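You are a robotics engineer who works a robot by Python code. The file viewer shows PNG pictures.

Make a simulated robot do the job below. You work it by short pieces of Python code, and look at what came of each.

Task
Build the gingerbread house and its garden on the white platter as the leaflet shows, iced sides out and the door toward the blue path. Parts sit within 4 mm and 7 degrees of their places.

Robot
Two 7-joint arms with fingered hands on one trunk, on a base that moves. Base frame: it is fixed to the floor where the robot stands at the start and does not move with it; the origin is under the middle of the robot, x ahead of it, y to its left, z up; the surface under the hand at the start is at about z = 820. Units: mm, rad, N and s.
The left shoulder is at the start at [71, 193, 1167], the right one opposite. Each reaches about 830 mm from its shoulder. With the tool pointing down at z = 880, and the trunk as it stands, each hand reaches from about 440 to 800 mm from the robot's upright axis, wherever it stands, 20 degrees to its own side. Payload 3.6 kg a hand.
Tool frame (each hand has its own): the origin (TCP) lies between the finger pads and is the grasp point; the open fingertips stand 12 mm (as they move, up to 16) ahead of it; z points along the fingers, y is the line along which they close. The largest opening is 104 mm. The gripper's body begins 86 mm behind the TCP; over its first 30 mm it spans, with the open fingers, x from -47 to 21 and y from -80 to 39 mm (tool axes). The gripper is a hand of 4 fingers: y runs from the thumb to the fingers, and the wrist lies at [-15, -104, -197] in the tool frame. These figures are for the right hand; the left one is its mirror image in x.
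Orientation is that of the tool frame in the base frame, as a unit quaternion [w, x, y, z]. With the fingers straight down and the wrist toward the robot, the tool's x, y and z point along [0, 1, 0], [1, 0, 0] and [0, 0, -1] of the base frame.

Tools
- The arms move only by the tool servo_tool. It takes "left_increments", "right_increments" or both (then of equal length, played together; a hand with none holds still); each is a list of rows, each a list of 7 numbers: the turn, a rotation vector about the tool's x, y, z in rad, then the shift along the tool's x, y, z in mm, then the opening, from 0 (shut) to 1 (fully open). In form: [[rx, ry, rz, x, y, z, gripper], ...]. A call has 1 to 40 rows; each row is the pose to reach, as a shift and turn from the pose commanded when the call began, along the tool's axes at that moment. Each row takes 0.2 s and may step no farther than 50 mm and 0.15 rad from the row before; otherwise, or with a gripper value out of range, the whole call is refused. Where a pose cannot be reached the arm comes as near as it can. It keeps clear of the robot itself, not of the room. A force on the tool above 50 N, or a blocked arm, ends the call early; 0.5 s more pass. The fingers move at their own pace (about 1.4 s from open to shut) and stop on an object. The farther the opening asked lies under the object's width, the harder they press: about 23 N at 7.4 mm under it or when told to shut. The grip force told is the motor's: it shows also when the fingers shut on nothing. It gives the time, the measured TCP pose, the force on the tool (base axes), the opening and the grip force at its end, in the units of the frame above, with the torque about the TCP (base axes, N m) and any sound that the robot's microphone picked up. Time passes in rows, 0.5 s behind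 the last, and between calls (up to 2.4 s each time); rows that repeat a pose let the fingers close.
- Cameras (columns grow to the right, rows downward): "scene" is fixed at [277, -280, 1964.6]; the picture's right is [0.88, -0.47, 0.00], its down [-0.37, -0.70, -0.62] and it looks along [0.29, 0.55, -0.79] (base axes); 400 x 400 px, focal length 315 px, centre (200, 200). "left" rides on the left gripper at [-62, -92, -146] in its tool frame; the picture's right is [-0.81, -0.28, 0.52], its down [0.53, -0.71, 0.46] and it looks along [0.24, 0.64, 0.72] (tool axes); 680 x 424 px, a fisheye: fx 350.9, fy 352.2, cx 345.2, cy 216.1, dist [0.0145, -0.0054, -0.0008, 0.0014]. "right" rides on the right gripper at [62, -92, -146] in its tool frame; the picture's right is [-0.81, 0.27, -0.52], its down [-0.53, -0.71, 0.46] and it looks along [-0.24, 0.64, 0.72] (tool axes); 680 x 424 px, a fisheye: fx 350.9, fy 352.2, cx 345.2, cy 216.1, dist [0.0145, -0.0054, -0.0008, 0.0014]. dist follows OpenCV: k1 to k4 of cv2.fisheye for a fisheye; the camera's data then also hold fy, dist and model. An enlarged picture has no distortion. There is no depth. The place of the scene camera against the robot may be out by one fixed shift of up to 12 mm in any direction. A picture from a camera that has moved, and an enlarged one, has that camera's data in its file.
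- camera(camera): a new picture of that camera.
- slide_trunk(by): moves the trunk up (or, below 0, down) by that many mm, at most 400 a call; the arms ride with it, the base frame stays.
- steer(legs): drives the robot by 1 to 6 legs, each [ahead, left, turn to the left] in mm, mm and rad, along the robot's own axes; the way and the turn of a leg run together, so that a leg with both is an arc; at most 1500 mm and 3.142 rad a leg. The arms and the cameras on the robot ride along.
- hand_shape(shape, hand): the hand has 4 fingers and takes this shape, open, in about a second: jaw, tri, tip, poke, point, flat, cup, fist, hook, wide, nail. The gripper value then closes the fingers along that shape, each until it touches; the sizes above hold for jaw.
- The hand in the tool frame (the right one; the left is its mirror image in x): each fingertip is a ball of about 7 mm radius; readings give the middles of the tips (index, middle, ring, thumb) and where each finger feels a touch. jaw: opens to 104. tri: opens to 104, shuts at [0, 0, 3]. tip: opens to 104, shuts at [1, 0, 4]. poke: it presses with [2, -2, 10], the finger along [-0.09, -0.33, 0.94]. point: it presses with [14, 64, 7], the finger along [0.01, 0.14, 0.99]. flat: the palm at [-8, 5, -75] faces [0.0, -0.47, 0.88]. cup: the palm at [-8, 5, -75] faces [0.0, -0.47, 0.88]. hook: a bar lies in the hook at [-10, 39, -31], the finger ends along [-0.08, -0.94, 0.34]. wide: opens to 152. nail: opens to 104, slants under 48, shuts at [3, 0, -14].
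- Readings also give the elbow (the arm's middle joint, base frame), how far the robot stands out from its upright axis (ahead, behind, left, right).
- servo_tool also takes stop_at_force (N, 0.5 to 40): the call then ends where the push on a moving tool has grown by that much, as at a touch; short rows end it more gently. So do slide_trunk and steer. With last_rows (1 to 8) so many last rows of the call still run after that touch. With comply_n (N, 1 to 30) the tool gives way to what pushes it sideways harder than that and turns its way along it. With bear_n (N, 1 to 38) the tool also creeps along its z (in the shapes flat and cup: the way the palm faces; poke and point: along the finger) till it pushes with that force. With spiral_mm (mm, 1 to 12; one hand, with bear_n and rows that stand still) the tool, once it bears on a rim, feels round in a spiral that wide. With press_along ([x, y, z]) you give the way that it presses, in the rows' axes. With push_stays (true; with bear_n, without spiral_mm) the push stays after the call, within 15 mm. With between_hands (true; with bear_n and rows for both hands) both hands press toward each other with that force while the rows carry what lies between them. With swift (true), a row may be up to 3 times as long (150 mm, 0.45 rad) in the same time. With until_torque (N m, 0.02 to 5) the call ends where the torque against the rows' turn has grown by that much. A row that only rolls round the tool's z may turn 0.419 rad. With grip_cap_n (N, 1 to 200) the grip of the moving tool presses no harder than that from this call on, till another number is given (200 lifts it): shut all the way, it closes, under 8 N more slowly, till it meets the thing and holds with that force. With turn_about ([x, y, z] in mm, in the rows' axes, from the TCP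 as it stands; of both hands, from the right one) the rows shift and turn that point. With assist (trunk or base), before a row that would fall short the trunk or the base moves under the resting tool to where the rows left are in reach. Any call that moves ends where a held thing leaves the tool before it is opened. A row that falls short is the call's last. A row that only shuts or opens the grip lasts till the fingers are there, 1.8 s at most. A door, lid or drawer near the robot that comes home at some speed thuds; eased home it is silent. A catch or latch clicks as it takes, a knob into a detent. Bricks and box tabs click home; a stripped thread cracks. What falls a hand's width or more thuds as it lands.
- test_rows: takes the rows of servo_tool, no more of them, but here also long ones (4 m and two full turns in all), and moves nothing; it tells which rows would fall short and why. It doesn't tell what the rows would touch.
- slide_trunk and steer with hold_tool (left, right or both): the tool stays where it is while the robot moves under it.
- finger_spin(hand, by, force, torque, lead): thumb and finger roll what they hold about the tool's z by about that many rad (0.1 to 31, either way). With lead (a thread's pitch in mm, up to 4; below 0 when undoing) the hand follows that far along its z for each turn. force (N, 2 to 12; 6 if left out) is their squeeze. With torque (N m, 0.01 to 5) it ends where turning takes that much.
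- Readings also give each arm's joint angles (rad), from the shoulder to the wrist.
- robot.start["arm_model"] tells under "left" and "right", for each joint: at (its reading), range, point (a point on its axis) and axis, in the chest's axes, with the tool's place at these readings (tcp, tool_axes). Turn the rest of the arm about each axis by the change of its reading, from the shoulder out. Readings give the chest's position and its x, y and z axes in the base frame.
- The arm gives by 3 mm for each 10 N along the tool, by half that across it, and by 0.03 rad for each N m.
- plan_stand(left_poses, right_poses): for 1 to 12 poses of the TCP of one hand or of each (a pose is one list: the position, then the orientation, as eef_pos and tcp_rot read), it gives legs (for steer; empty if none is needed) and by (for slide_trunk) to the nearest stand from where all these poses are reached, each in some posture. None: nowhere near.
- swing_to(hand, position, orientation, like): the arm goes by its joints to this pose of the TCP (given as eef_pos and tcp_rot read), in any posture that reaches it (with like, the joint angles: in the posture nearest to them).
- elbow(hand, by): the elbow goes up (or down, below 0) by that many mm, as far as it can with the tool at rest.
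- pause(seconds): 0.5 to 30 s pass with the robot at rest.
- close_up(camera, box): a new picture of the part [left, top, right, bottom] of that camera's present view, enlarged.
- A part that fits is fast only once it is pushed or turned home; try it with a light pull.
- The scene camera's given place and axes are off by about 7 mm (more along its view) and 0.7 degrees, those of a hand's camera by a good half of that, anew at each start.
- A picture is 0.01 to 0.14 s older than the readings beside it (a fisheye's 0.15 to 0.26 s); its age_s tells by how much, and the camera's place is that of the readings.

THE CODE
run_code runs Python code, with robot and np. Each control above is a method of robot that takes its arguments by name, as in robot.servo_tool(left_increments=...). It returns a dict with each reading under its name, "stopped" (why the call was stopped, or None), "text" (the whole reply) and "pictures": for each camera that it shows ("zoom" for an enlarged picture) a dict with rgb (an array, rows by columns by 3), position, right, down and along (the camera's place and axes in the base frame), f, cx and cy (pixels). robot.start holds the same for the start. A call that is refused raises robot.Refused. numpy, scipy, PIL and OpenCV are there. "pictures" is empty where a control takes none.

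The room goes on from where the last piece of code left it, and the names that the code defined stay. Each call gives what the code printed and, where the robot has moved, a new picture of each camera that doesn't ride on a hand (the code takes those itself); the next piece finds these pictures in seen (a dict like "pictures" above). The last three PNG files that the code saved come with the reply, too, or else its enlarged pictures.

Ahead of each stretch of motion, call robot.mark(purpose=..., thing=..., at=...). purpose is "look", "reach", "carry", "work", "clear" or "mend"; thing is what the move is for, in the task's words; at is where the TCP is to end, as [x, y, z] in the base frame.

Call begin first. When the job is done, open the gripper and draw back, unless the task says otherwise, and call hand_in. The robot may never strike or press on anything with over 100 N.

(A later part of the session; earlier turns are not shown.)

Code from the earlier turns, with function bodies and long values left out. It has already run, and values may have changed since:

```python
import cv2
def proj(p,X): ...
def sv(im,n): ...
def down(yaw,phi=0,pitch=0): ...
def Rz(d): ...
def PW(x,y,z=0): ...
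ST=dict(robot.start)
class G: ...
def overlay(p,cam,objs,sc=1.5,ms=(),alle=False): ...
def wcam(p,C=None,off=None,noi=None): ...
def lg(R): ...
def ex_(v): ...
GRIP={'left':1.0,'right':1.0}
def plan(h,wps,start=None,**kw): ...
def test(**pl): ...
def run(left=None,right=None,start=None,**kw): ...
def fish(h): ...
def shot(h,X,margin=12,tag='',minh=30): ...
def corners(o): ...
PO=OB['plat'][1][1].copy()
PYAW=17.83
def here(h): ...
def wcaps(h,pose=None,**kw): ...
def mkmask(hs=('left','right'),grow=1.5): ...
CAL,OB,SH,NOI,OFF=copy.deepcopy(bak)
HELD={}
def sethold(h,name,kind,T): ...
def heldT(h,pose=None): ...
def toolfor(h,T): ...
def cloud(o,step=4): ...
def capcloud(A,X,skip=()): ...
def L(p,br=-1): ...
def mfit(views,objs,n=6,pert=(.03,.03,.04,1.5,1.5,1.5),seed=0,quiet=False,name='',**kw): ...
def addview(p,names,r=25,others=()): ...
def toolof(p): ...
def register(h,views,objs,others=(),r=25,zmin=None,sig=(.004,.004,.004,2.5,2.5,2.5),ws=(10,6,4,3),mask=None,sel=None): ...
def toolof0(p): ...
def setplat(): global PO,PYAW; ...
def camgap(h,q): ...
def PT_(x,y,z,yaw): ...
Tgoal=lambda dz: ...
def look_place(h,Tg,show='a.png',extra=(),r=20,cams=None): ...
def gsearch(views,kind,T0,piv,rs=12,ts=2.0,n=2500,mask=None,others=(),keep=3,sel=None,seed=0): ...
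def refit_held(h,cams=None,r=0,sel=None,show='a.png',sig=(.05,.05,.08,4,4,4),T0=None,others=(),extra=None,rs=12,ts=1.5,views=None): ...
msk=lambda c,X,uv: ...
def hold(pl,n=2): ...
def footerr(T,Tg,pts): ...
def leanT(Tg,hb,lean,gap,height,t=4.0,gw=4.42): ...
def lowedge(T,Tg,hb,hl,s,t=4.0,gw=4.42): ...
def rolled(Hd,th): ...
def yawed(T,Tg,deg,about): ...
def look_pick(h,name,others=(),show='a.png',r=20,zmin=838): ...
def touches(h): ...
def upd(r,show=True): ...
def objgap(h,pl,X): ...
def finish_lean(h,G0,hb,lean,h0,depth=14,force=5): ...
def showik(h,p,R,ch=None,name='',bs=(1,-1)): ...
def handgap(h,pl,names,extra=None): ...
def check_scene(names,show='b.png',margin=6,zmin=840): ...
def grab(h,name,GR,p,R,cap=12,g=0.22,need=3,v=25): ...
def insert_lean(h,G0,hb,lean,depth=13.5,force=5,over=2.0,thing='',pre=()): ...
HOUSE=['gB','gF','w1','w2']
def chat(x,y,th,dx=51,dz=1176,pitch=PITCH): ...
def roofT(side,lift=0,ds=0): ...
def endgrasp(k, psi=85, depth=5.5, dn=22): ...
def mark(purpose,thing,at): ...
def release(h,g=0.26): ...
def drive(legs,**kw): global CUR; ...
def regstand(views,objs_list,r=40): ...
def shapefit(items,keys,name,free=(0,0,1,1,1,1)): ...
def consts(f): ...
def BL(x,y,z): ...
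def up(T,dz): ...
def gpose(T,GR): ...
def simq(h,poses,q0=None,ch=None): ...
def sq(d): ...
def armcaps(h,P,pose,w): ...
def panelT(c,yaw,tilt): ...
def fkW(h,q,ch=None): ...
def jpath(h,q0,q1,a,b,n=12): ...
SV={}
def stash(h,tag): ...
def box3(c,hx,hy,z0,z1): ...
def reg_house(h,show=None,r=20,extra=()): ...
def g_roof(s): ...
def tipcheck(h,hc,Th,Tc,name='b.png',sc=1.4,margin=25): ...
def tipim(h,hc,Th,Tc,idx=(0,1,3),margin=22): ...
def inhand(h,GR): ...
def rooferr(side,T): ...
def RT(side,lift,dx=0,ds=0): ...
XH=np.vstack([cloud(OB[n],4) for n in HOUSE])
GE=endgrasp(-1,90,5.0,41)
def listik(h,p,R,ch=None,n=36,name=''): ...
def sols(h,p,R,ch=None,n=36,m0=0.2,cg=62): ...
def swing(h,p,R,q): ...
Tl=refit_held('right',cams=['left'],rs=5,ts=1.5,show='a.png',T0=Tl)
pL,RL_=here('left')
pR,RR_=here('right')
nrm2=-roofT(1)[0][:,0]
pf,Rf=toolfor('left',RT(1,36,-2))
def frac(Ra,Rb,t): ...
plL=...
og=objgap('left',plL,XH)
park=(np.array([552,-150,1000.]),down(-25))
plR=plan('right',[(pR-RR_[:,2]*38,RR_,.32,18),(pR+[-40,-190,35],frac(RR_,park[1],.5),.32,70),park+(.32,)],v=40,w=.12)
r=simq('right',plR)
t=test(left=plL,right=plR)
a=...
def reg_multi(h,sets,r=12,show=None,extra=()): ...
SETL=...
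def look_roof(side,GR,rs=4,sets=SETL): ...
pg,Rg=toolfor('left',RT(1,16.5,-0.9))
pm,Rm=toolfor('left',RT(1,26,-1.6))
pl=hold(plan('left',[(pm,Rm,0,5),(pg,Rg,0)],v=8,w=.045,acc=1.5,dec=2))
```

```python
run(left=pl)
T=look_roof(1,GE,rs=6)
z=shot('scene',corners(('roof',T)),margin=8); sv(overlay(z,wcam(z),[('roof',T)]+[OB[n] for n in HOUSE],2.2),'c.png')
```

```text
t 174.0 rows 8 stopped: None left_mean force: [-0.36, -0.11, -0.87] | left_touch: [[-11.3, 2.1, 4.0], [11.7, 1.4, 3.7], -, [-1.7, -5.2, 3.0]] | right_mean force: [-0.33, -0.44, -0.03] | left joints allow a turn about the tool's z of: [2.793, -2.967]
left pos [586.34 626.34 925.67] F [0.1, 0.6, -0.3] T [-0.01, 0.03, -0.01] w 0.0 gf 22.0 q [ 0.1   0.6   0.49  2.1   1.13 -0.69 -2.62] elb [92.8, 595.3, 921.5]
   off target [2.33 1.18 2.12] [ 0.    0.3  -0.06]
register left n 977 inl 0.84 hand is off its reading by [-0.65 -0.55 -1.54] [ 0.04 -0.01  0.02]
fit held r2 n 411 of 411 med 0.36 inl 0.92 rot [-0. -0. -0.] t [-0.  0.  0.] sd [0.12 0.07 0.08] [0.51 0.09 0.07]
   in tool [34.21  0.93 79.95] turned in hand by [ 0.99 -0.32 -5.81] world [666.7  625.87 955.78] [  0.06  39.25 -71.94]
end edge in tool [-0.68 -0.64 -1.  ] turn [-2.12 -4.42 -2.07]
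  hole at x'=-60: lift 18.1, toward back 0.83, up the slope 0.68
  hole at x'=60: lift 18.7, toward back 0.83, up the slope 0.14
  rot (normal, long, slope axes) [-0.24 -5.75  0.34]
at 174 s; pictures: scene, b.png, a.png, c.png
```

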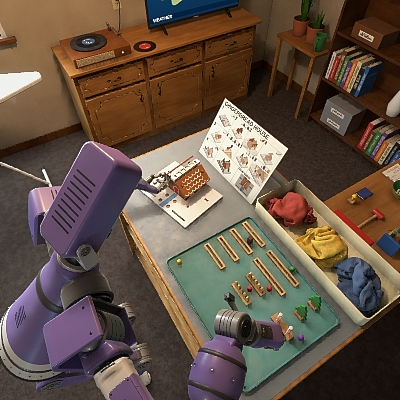

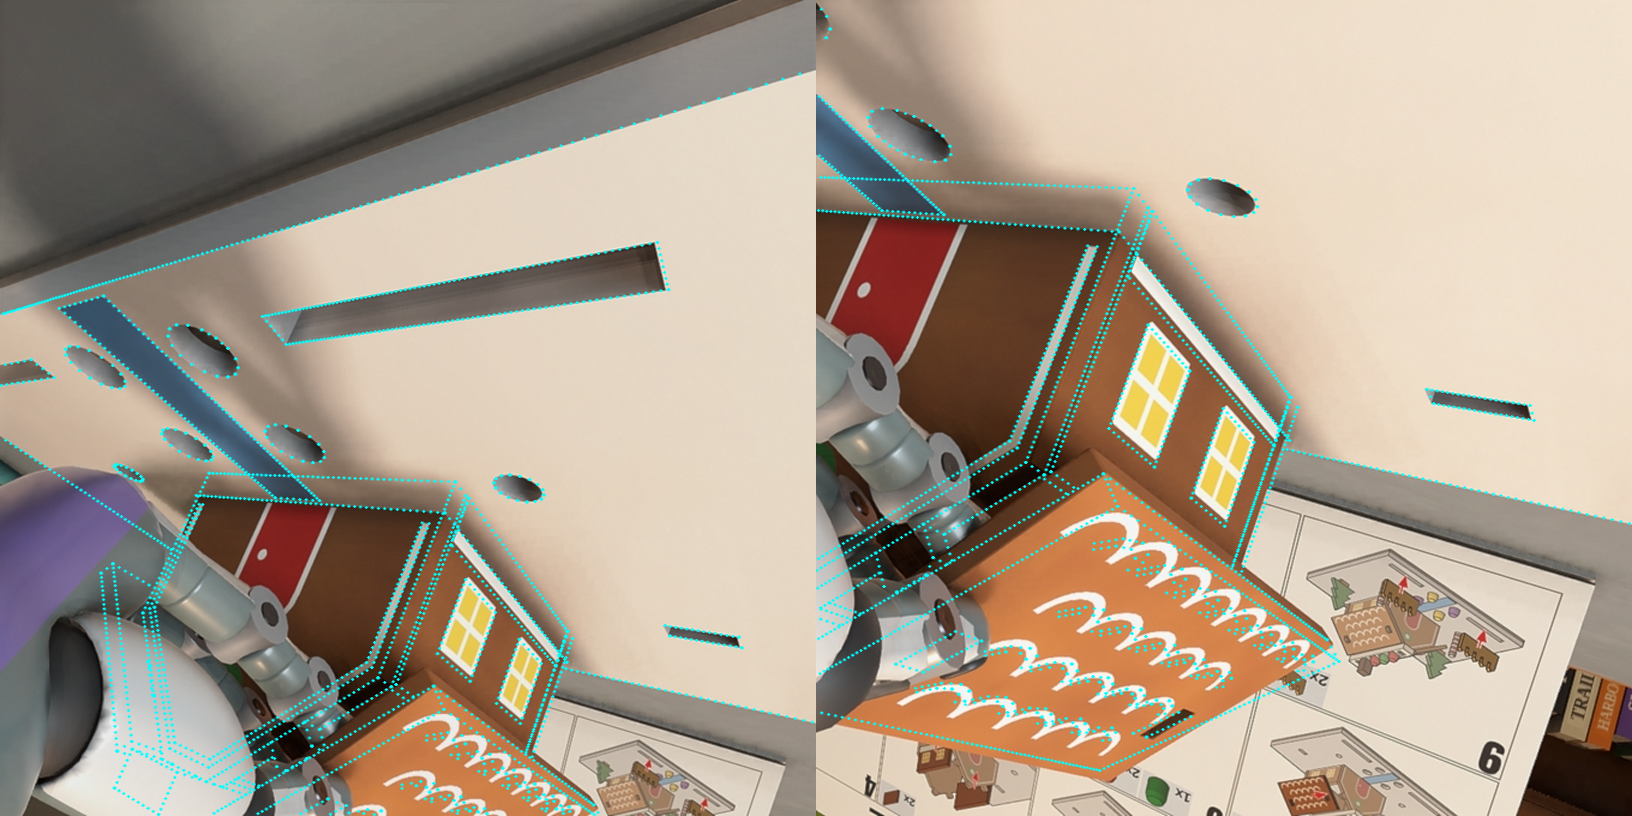

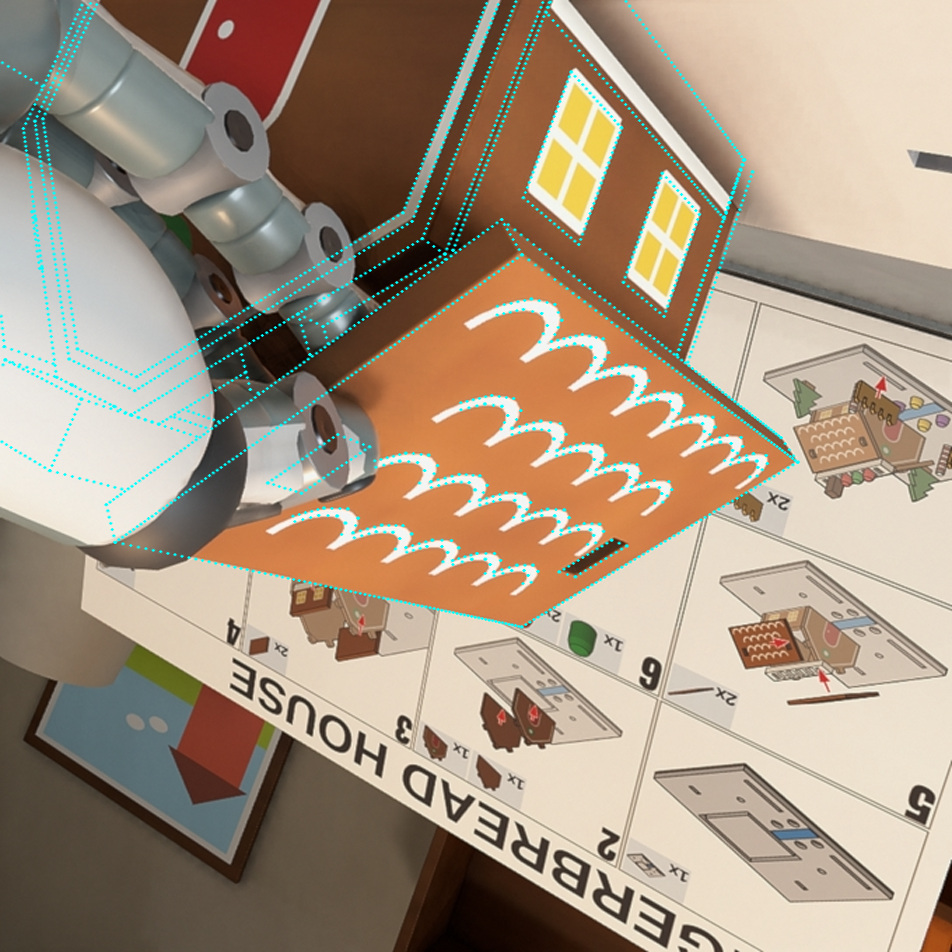

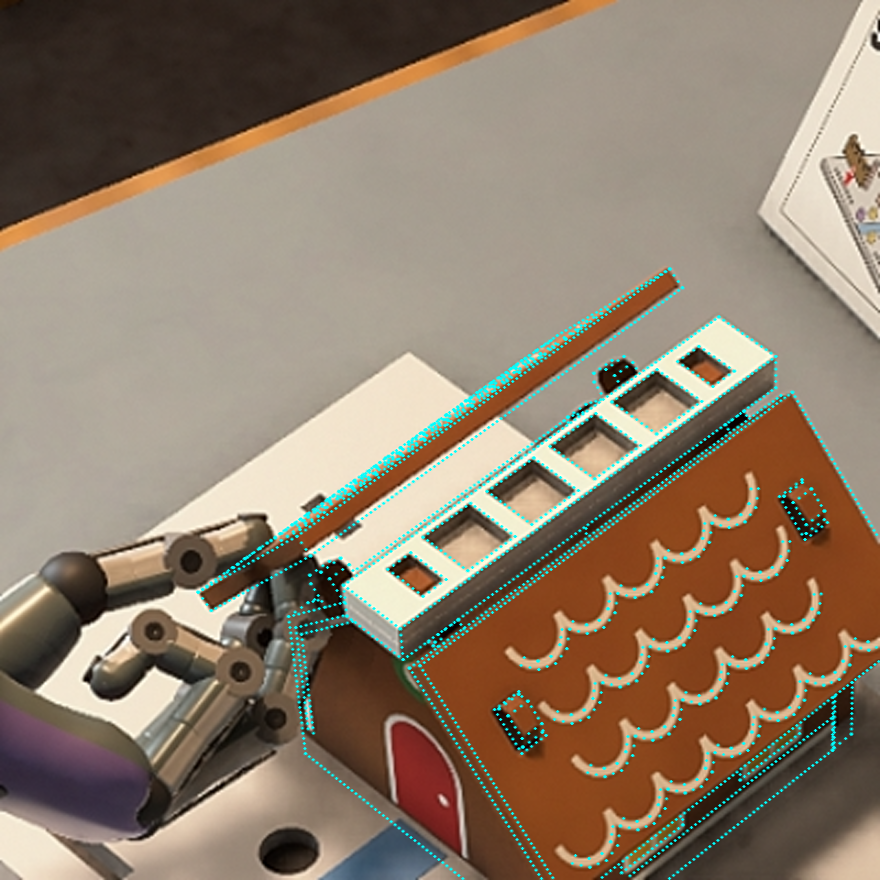

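```python
def RT2(side,lift,dx,roll):
    T=RT(side,lift,dx); c=T[0]@np.array([3.5,0,-SH['r_hz']])+T[1]; R=T[0]@ex_([0,np.radians(roll),0]); return (R,c-R@np.array([3.5,0,-SH['r_hz']]))
pl=[toolfor('left',RT2(1,l,-0.15,ro))+(0.0,) for l,ro in((17,-4.5),(15.5,-3),(13.5,-2),(11.5,-2),(9.5,-2),(7,-2),(4.5,-2),(2,-2),(0,-2),(-1,-2))]
r=run(left=pl,stop_at_force=2.5)
T=look_roof(1,GE,rs=8)
z=shot('scene',corners(('roof',T)),margin=8); sv(overlay(z,wcam(z),[('roof',T)],2.2),'b.png')
```

```text
t 176.1 rows 10 stopped: stopped in row 8 (left hand): the force on the tool changed by as much as was asked; the commanded pose now lies on the row's line, as far along as the tool got left_touch: [[-9.1, 2.9, 4.1], [5.2, 2.1, 3.3], -, [-2.9, -4.4, 3.4]] | left joints allow a turn about the tool's z of: [2.793, -3.142] | stopped in row 8 (left hand): the force on the tool changed by as much as was asked; the commanded pose now lies on the row's line, as far along as the tool got
left pos [586.21 619.69 918.87] F [0.2, -1.0, 0.5] T [-0.02, 0.02, -0.01] w 0.0 gf 22.2 q [ 0.1   0.6   0.46  2.11  1.06 -0.7  -2.62] elb [94.8, 595.9, 921.6]
   off target [-2.4   6.15  8.16] [-0.06 -0.05 -0.07]
register left n 885 inl 0.85 hand is off its reading by [ 0.8  -0.34 -1.96] [ 0.1  -0.04  0.05]
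fit held r2 n 447 of 447 med 0.35 inl 0.91 rot [-0. -0.  0.] t [0.01 0.   0.  ] sd [0.11 0.07 0.07] [0.42 0.08 0.07]
   in tool [26.98 -4.24 81.74] turned in hand by [ 1.69 -3.91 -5.78] world [668.01 625.84 945.63] [ -2.27  37.   -70.39]
end edge in tool [-2.18 -0.16 -1.36] turn [-0.59 -8.19 -7.99]
  hole at x'=-60: lift 8.5, toward back 0.50, up the slope -2.28
  hole at x'=60: lift 10.8, toward back 0.23, up the slope -9.95
  rot (normal, long, slope axes) [-3.57 -8.03  1.35]
at 176 s; pictures: scene, a.png, b.png
```

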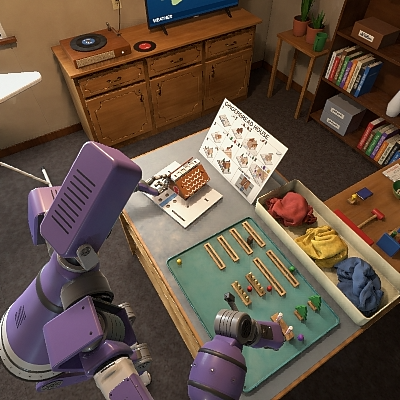

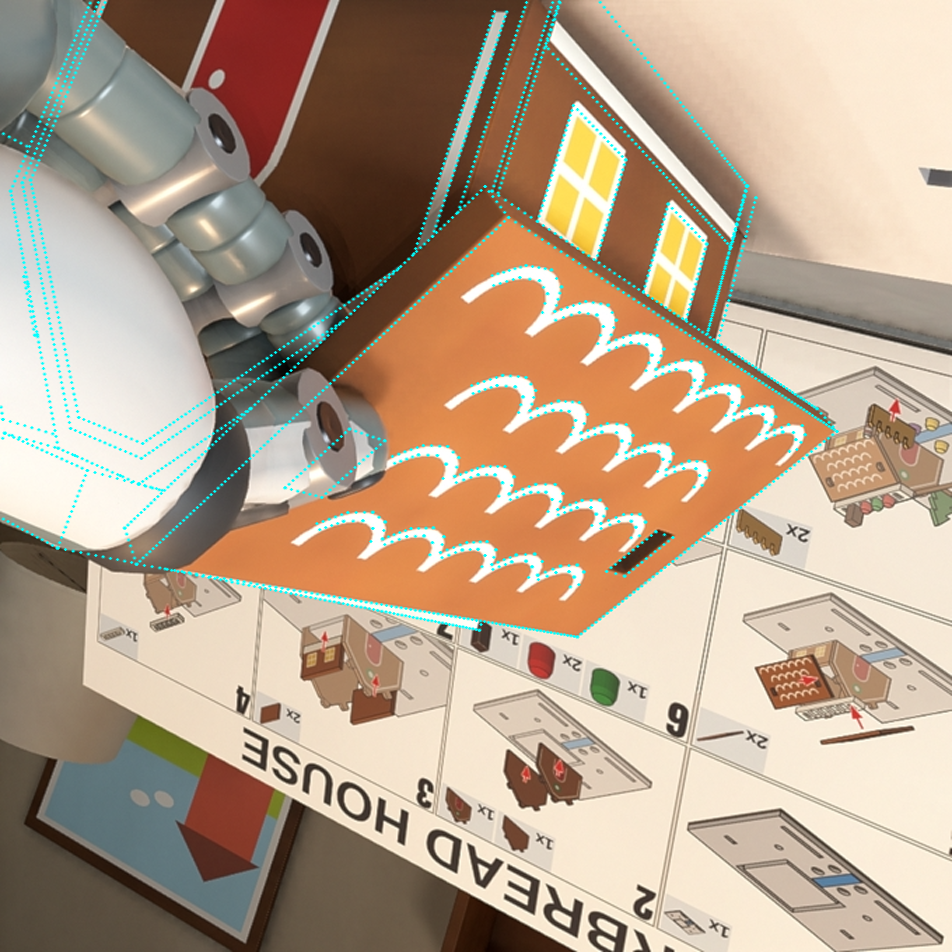

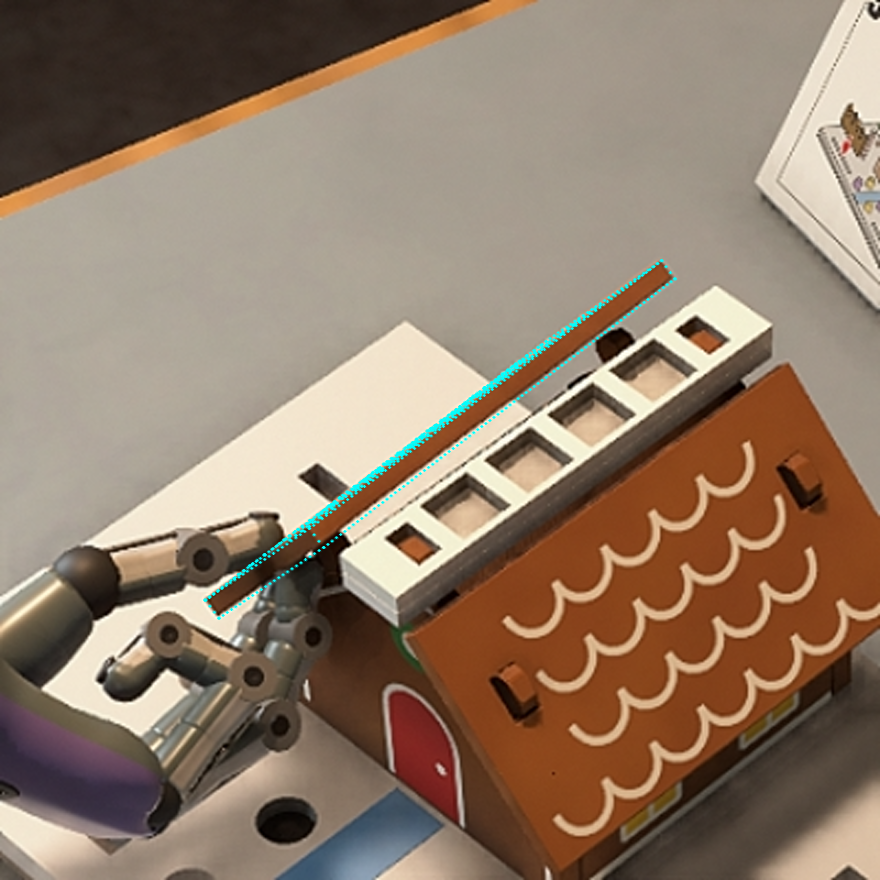

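```python
def RT3(side,lf,lb,uf,ub,dx,roll):
    """panel pose from the lift and up-slope offset of the front and back holes"""
    G=RT(side,0,dx); kf=-side*1 if False else (-1 if side>0 else 1)   # local y sign of the front hole
    hf=np.array([3.5,kf*60.13,-SH['r_hz']]); hb=hf*[1,-1,1]
    A=G[0]@(hf+[-lf,0,uf])+G[1]; B=G[0]@(hb+[-lb,0,ub])+G[1]
    y=(A-B)*kf; y/=np.linalg.norm(y); z=G[0][:,2]-y*(y@G[0][:,2]); z/=np.linalg.norm(z); R=np.stack([np.cross(y,z),y,z],1)@ex_([0,np.radians(roll),0])
    return (R,A-R@hf)
rooferr(1,RT3(1,8.5,10.8,-2.3,-10,0.4,-8))
steps=[(9.2,13,-1.8,-8,.2,-7),(9.6,14,-1,-4.5,0,-6),(9.6,14,-.3,-1,-.1,-5),(9.4,13,0,1,-.1,-4),(8.5,10,0,1.2,-.1,-3.5),(7.5,7,0,1.0,-.1,-3),(7,5,0,0.8,-.1,-3)]
pl=[toolfor('left',RT3(1,*s))+(0.0,) for s in steps]
mark('carry','second roof panel',toolfor('left',roofT(1))[0])
r=run(left=pl,stop_at_force=3.0)
T=look_roof(1,GE,rs=8)
z=shot('scene',corners(('roof',T)),margin=8); sv(overlay(z,wcam(z),[('roof',T)],2.2),'b.png')
```

```text
hole at x'=-60: lift 8.5, toward back 0.40, up the slope -2.30
  hole at x'=60: lift 10.8, toward back 0.13, up the slope -9.98
  rot (normal, long, slope axes) [-3.58 -8.03  1.35]
t 178.2 rows 7 stopped: stopped in row 7 (left hand): the force on the tool changed by as much as was asked; the commanded pose now lies on the row's line, as far along as the tool got left_touch: [[-9.8, 1.9, 3.8], [5.5, 1.7, 3.7], -, [-2.0, -5.0, 2.9]] | left joints allow a turn about the tool's z of: [2.618, -3.316] | stopped in row 7 (left hand): the force on the tool changed by as much as was asked; the commanded pose now lies on the row's line, as far along as the tool got
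left pos [585.5  620.16 920.39] F [0.2, 0.2, 1.0] T [-0.04, -0.04, -0.01] w 0.0 gf 22.0 q [ 0.02  0.73  0.44  2.09  1.14 -0.59 -2.69] elb [83.9, 627.7, 953.8]
   off target [-1.83  1.87  2.76] [-0.22 -0.98  0.37]
register left n 875 inl 0.86 hand is off its reading by [ 0.66 -0.54 -1.5 ] [ 0.06  0.04 -0.15]
fit held r2 n 444 of 445 med 0.43 inl 0.89 rot [-0.  0. -0.] t [ 0.  0. -0.] sd [0.11 0.07 0.08] [0.51 0.09 0.08]
   in tool [23.65 -0.92 83.02] turned in hand by [-0.22 -2.53  7.1 ] world [668.67 618.46 944.24] [ -0.81  48.58 -71.1 ]
end edge in tool [-2.08 -0.57 -1.3 ] turn [ -0.12 -10.75  -0.89]
  hole at x'=-60: lift 8.9, toward back -0.31, up the slope -1.18
  hole at x'=60: lift 10.9, toward back -0.38, up the slope -4.79
  rot (normal, long, slope axes) [-1.75  3.57  0.9 ]
at 178 s; pictures: scene, a.png, b.png
```

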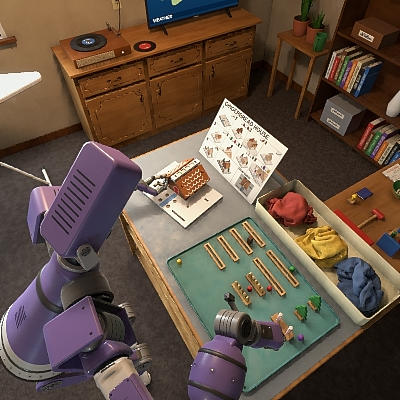

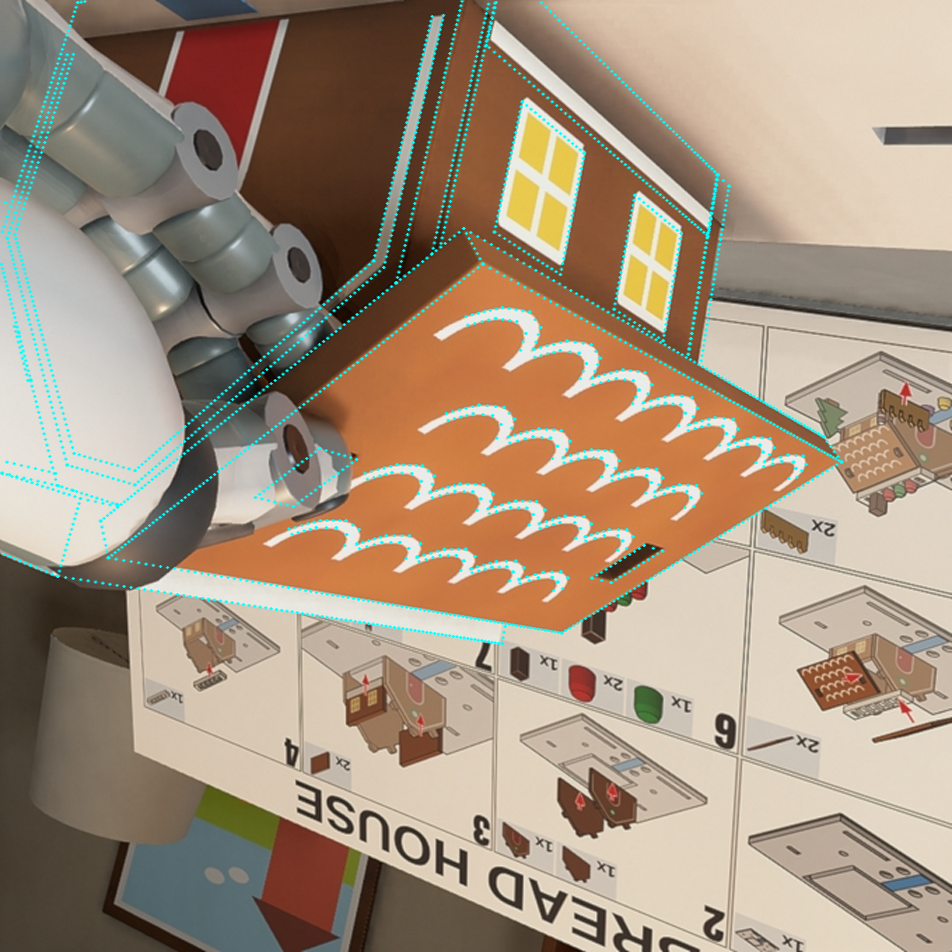

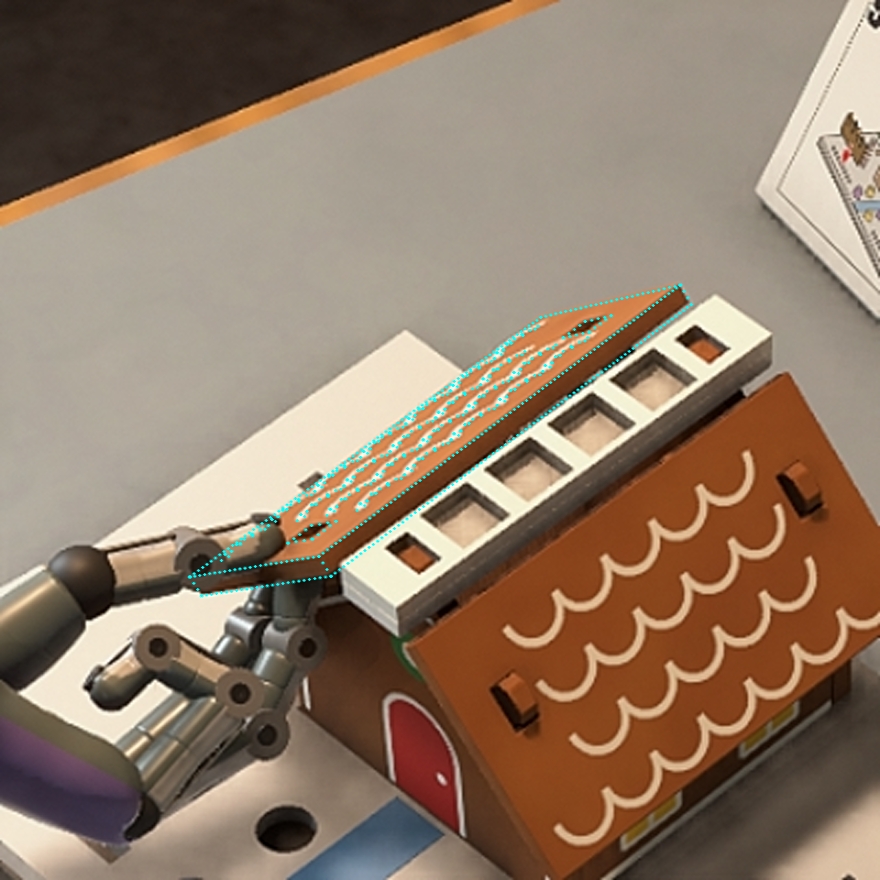

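```python
steps=[(9.8,12.3,-.3,-2.5,-.25,3),(10,13,.6,1,-.2,2.5),(9.8,12.8,1.0,3.8,-.15,2),(9.2,11.8,1.0,4.5,-.15,1.5),(8,9.5,1.0,4.2,-.15,1),(6.5,7,.9,3.8,-.15,1),(5,4.5,.8,3.4,-.15,1),(4.5,3.5,.7,3.2,-.15,1)]
pl=[toolfor('left',RT3(1,*s))+(0.0,) for s in steps]
r=run(left=pl,stop_at_force=3.0)
T=look_roof(1,GE,rs=8)
z=shot('scene',corners(('roof',T)),margin=8); sv(overlay(z,wcam(z),[('roof',T)],2.2),'b.png')
```

```text
t 180.2 rows 8 stopped: None left_touch: [[-8.9, 2.8, 6.1], [11.2, 4.0, 4.8], -, [1.1, -3.7, 3.1]] | left joints allow a turn about the tool's z of: [2.793, -0.175]
left pos [588.54 617.36 917.77] F [-2.1, 1.5, 1.5] T [-0.01, 0.05, 0.01] w 0.0 gf 22.2 q [-0.08  0.89  0.39  2.04  1.33 -0.39 -2.76] elb [83.9, 660.0, 991.8]
   off target [0.7  1.05 1.3 ] [0.13 0.37 0.24]
register left n 860 inl 0.87 hand is off its reading by [-1.15  0.42 -1.52] [0.14 0.09 0.08]
fit held r2 n 420 of 421 med 0.44 inl 0.85 rot [ 0. -0.  0.] t [ 0.01 -0.   -0.  ] sd [0.11 0.07 0.1 ] [0.62 0.12 0.09]
   in tool [24.34  2.94 83.84] turned in hand by [-0.53 -1.54  5.5 ] world [670.76 610.66 941.31] [ -0.76  51.89 -72.32]
end edge in tool [ 1.    0.16 -1.14] turn [ -0.12 -12.28   4.64]
  hole at x'=-60: lift 3.8, toward back -0.23, up the slope 1.44
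  hole at x'=60: lift 4.1, toward back -0.25, up the slope -0.22
  rot (normal, long, slope axes) [-0.8   6.89  0.09]
at 180 s; pictures: scene, a.png, b.png
```

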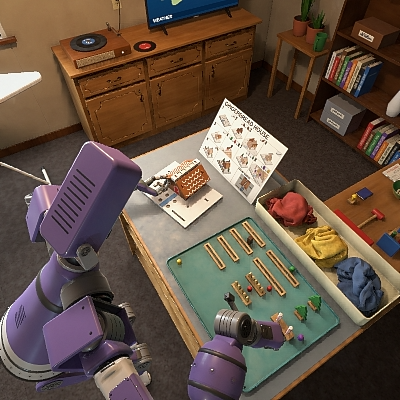

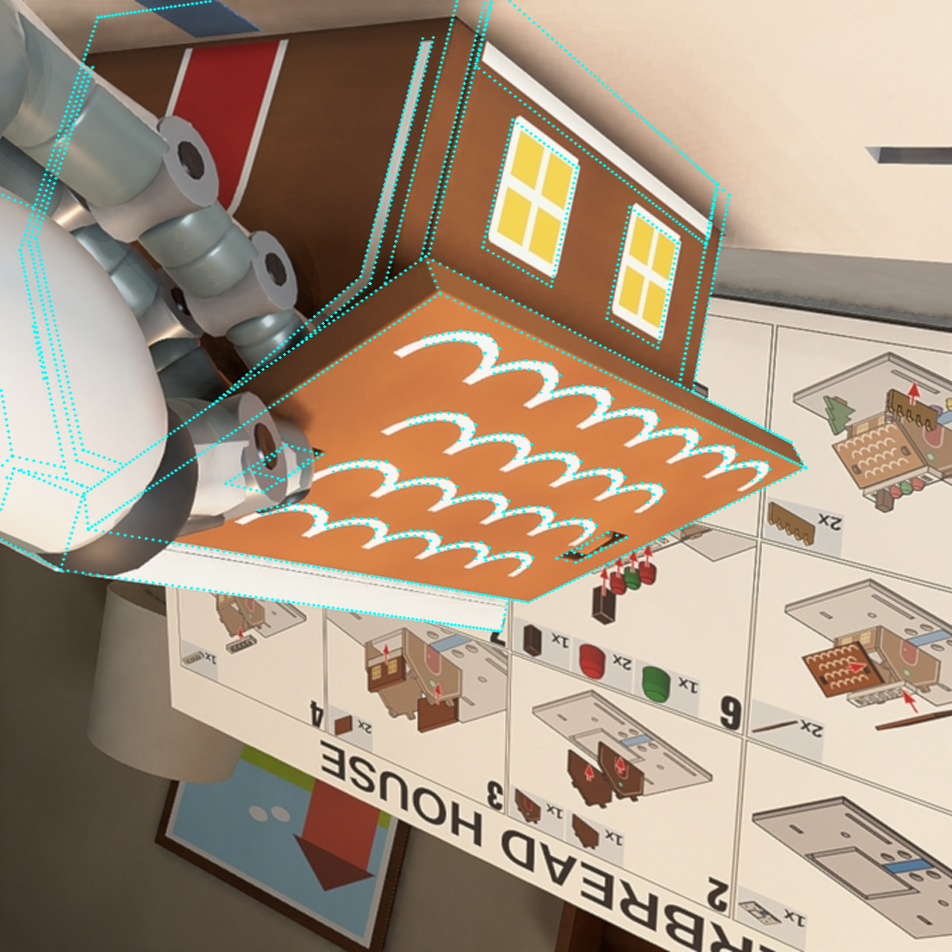

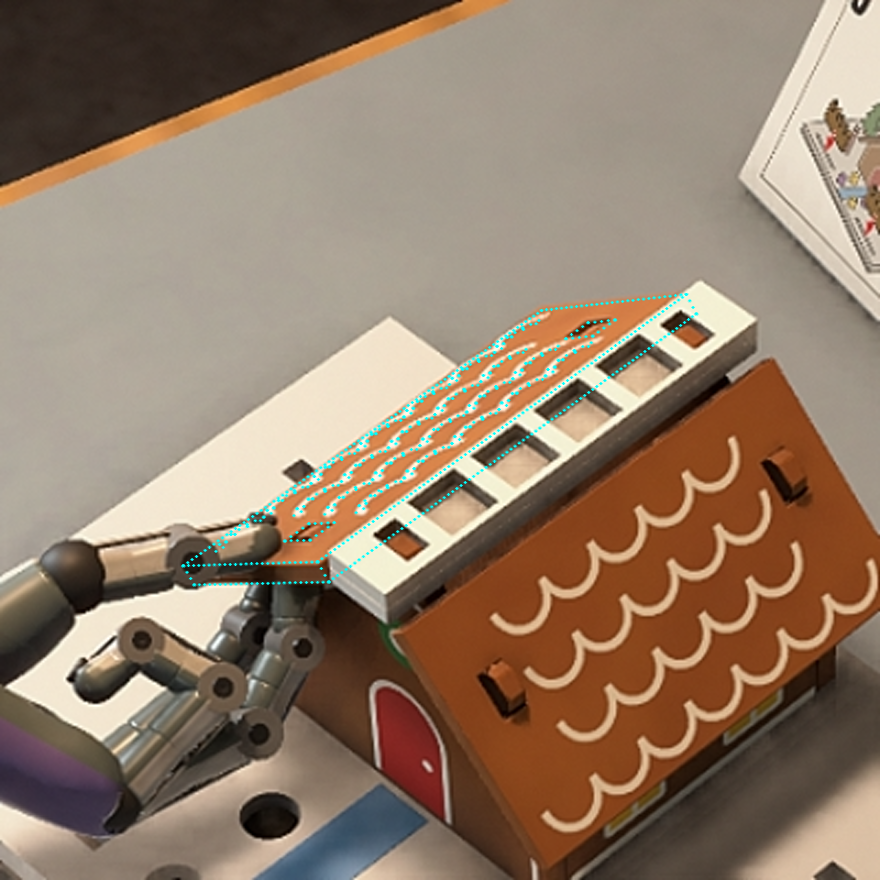

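```python
steps=[(3.2,3.6,.9,-.2,-.6,5.5),(2.2,2.6,.4,-.3,-.8,3.8),(1.0,1.4,0,-.4,-.9,2),(0.3,0.6,-.2,-.4,-.9,1)]
pl=[toolfor('left',RT3(1,*s))+(0.0,) for s in steps]
r=run(left=pl,stop_at_force=3.0)
mark('clear','second roof panel',here('left')[0]-here('left')[1][:,2]*50)
r=upd(robot.servo_tool(left_increments=[[0,0,0,0,0,-0.6,0.22],[0,0,0,0,0,-1.2,0.22],[0,0,0,0,0,-1.2,0.22],[0,0,0,0,0,-1.2,0.22]])); GRIP['left']=.22
print(r['left_gripper_width'],r.get('left_touch'),r['left_contact_force'],[l for l in r['text'].split('\n') if 'sound' in l or 'hear' in l]); HELD.pop('left')
reg_multi('left',SETL,show='b.png',extra=[('roof',roofT(1))])
z=shot('left',corners(('roof',roofT(1))),margin=20); c=wcam(z)
ob=mfit([(z,c)],[('roof',roofT(1))],mask=mkmask(),r=10,ws=(8,5,3),name='r2',n=4,pert=(.01,.01,.01,.6,.6,.6)); rooferr(1,ob[0][1])
sv(overlay(z,c,ob+[OB[n] for n in HOUSE],1.4),'a.png')
z=shot('scene',corners(('roof',T)),margin=14); sv(overlay(z,wcam(z),[OB['plat']]+ob+[OB[n] for n in HOUSE],2.2),'c.png')
```

```text
t 181.5 rows 4 stopped: stopped in row 4 (left hand): the force on the tool changed by as much as was asked; the commanded pose now lies on the row's line, as far along as the tool got left_touch: [[-7.3, 3.4, 6.1], [11.5, 3.5, 3.8], -, [1.3, -4.2, 2.8]] | left joints allow a turn about the tool's z of: [0.0, 0.0] | stopped in row 4 (left hand): the force on the tool changed by as much as was asked; the commanded pose now lies on the row's line, as far along as the tool got
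left pos [587.3  618.35 914.66] F [-0.9, 1.5, 1.1] T [-0.01, 0.05, 0.02] w 0.6 gf 21.9 q [-0.09  0.9   0.38  2.02  1.49 -0.34 -2.89] elb [81.5, 661.2, 992.6]
   off target [-0.06  2.28  3.27] [2.84 0.77 0.13]
24.1 None [0.2, 0.1, -0.9] []
register left n 840 inl 0.85 hand is off its reading by [-0.49 -0.28 -2.02] [ 0.1   0.08 -0.02]
fit r2 n 436 of 440 med 0.40 inl 0.88 rot [-0.  0. -0.] t [-0.02  0.01  0.  ] sd [0.11 0.07 0.1 ] [0.53 0.12 0.09]
  hole at x'=-60: lift -0.2, toward back -0.52, up the slope -0.22
  hole at x'=60: lift -0.3, toward back -0.52, up the slope -0.30
  rot (normal, long, slope axes) [-0.04  0.17 -0.06]
at 183 s; pictures: scene, b.png, a.png, c.png
```

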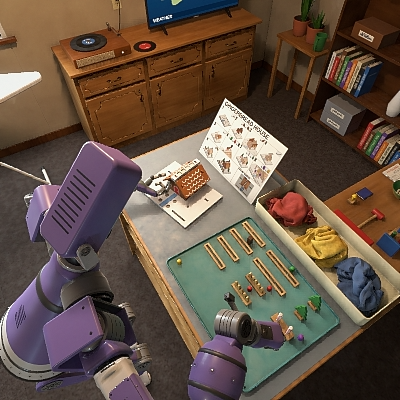

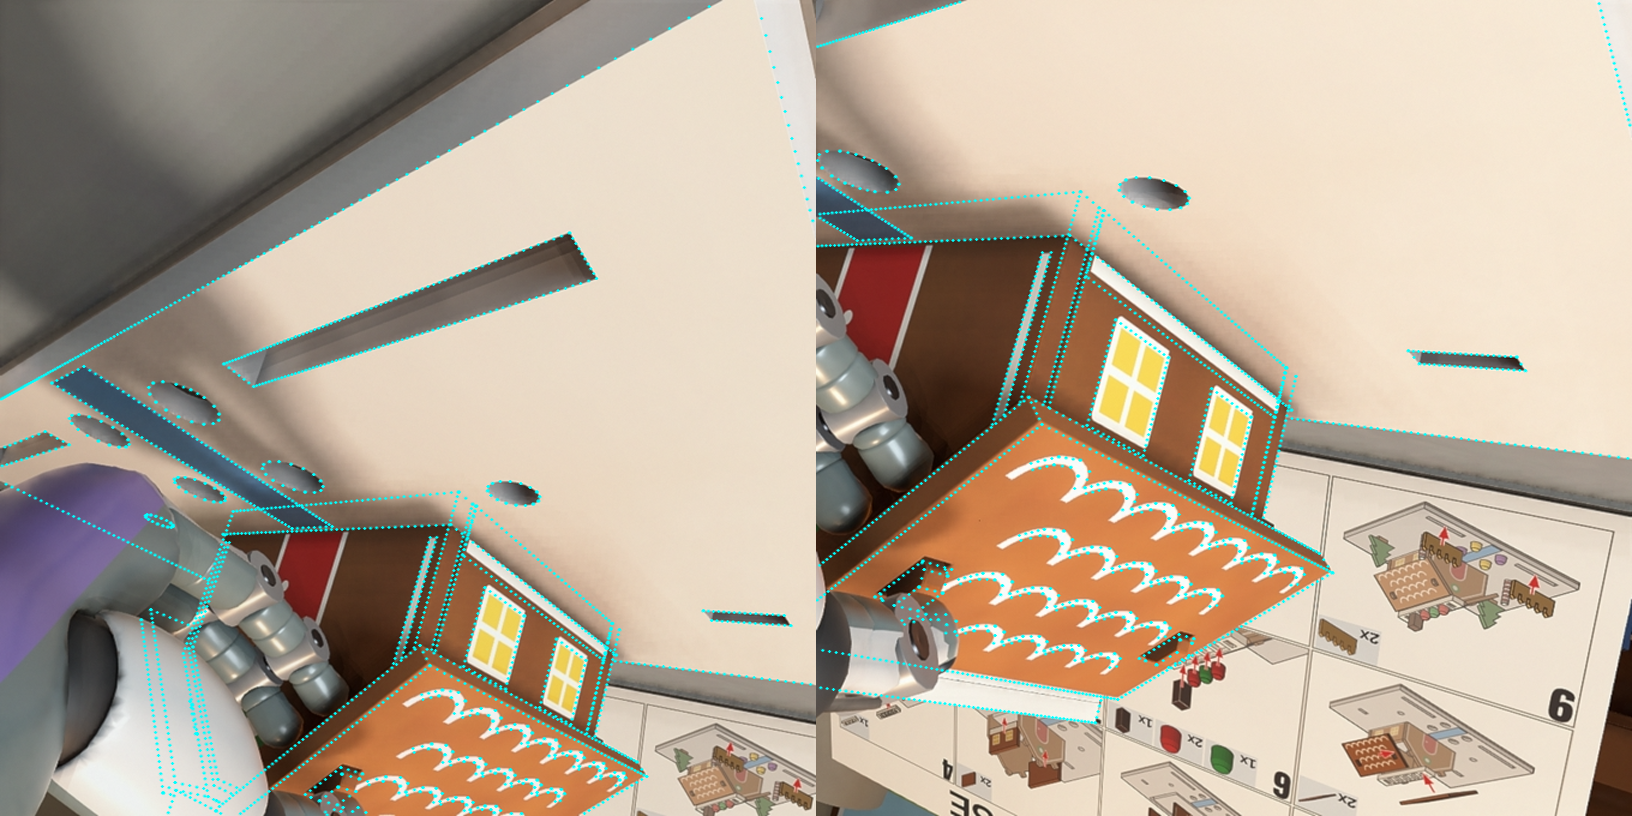

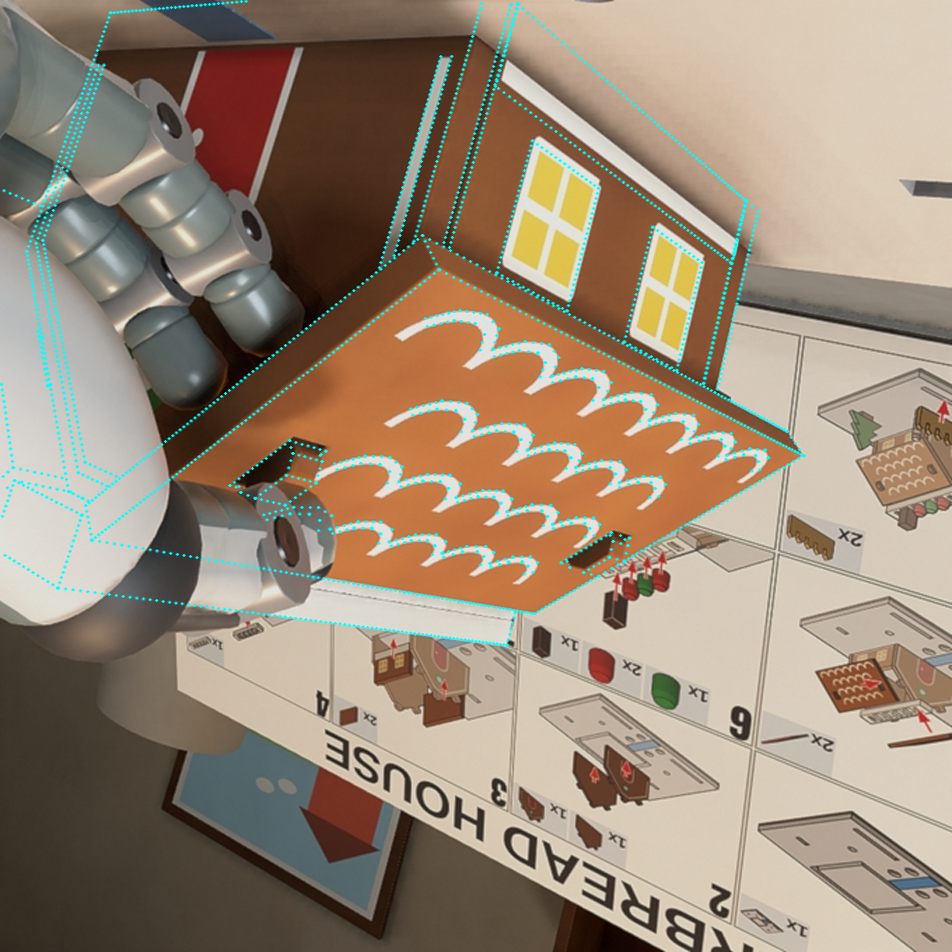

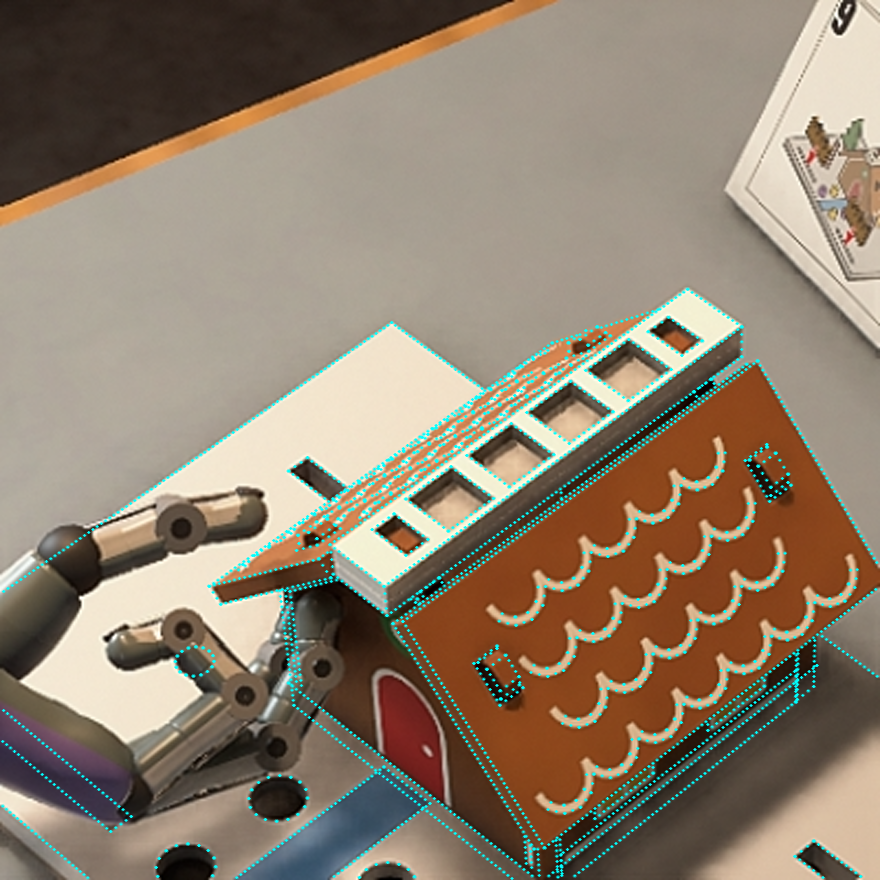

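```python
OB['r2']=('roof',RT(1,0,-0.4,0.4)); HOUSE.append('r2')
SP=dict(chim=((774,208),14,14,864),fence2=((690,36),12,50,862),fence1=((625,30),12,50,862),red2=((722,7),12,12,848),red1=((657,41),12,12,848),green=((842,62),14,16,848),tree1=((762,-118),12,26,910),tree2=((828,-115),12,26,910),canes=((685,-130),16,55,892),yel2=((599,-134),12,12,848),pur1=((643,-137),12,12,848),pur2=((716,-183),12,12,848),yel1=((472,260),12,12,848))
def stash(h,tag,names=None):
    got=[]
    for n in(names or SP):
        c,hx,hy,zt=SP[n]; X=box3(c,hx,hy,822,zt)
        if h!='scene':
            cam=wcam(fish(h)); uv=proj(cam,X.mean(0)[None])[0]
            if not(5<uv[0]<675 and 5<uv[1]<419) or (X.mean(0)-cam['position'])@cam['along']<20: continue
        SV[tag,n]=shot(h,X,margin=8 if h!='scene' else 3,tag=n,minh=30 if h!='scene' else 20); got.append(n)
    return got
print(stash('right','R4')); print(stash('scene','S4'))
def sheet(keys,name,sz=476,cols=4,objs=None):
    ims=[]
    for k in keys:
        z=SV[k]; im=overlay(z,wcam(z),objs(k) if objs else [],1.0); im=cv2.resize(im,(sz,sz),interpolation=cv2.INTER_AREA if im.shape[0]>sz else cv2.INTER_CUBIC); cv2.putText(im,' '.join(k),(4,16),0,.55,(255,255,255),1); ims.append(im)
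    while len(ims)%cols: ims.append(np.zeros_like(ims[0]))
    sv(np.vstack([np.hstack(ims[i:i+cols]) for i in range(0,len(ims),cols)]),name)
sheet([('R4',n) for n in('fence1','fence2','tree1','tree2','canes','yel2','pur1','red1')],'a.png')
sheet([('R1','chim'),('R2','chim'),('L3','chim'),('R1','red2'),('R1','tree1'),('R3','green'),('R4','green'),('S4','green')],'b.png')
```

```text
['fence2', 'fence1', 'red2', 'red1', 'green', 'tree1', 'tree2', 'canes', 'yel2', 'pur1', 'pur2']
['chim', 'fence2', 'fence1', 'red2', 'red1', 'green', 'tree1', 'tree2', 'canes', 'yel2', 'pur1', 'pur2', 'yel1']
at 183 s; pictures: a.png, b.png
```

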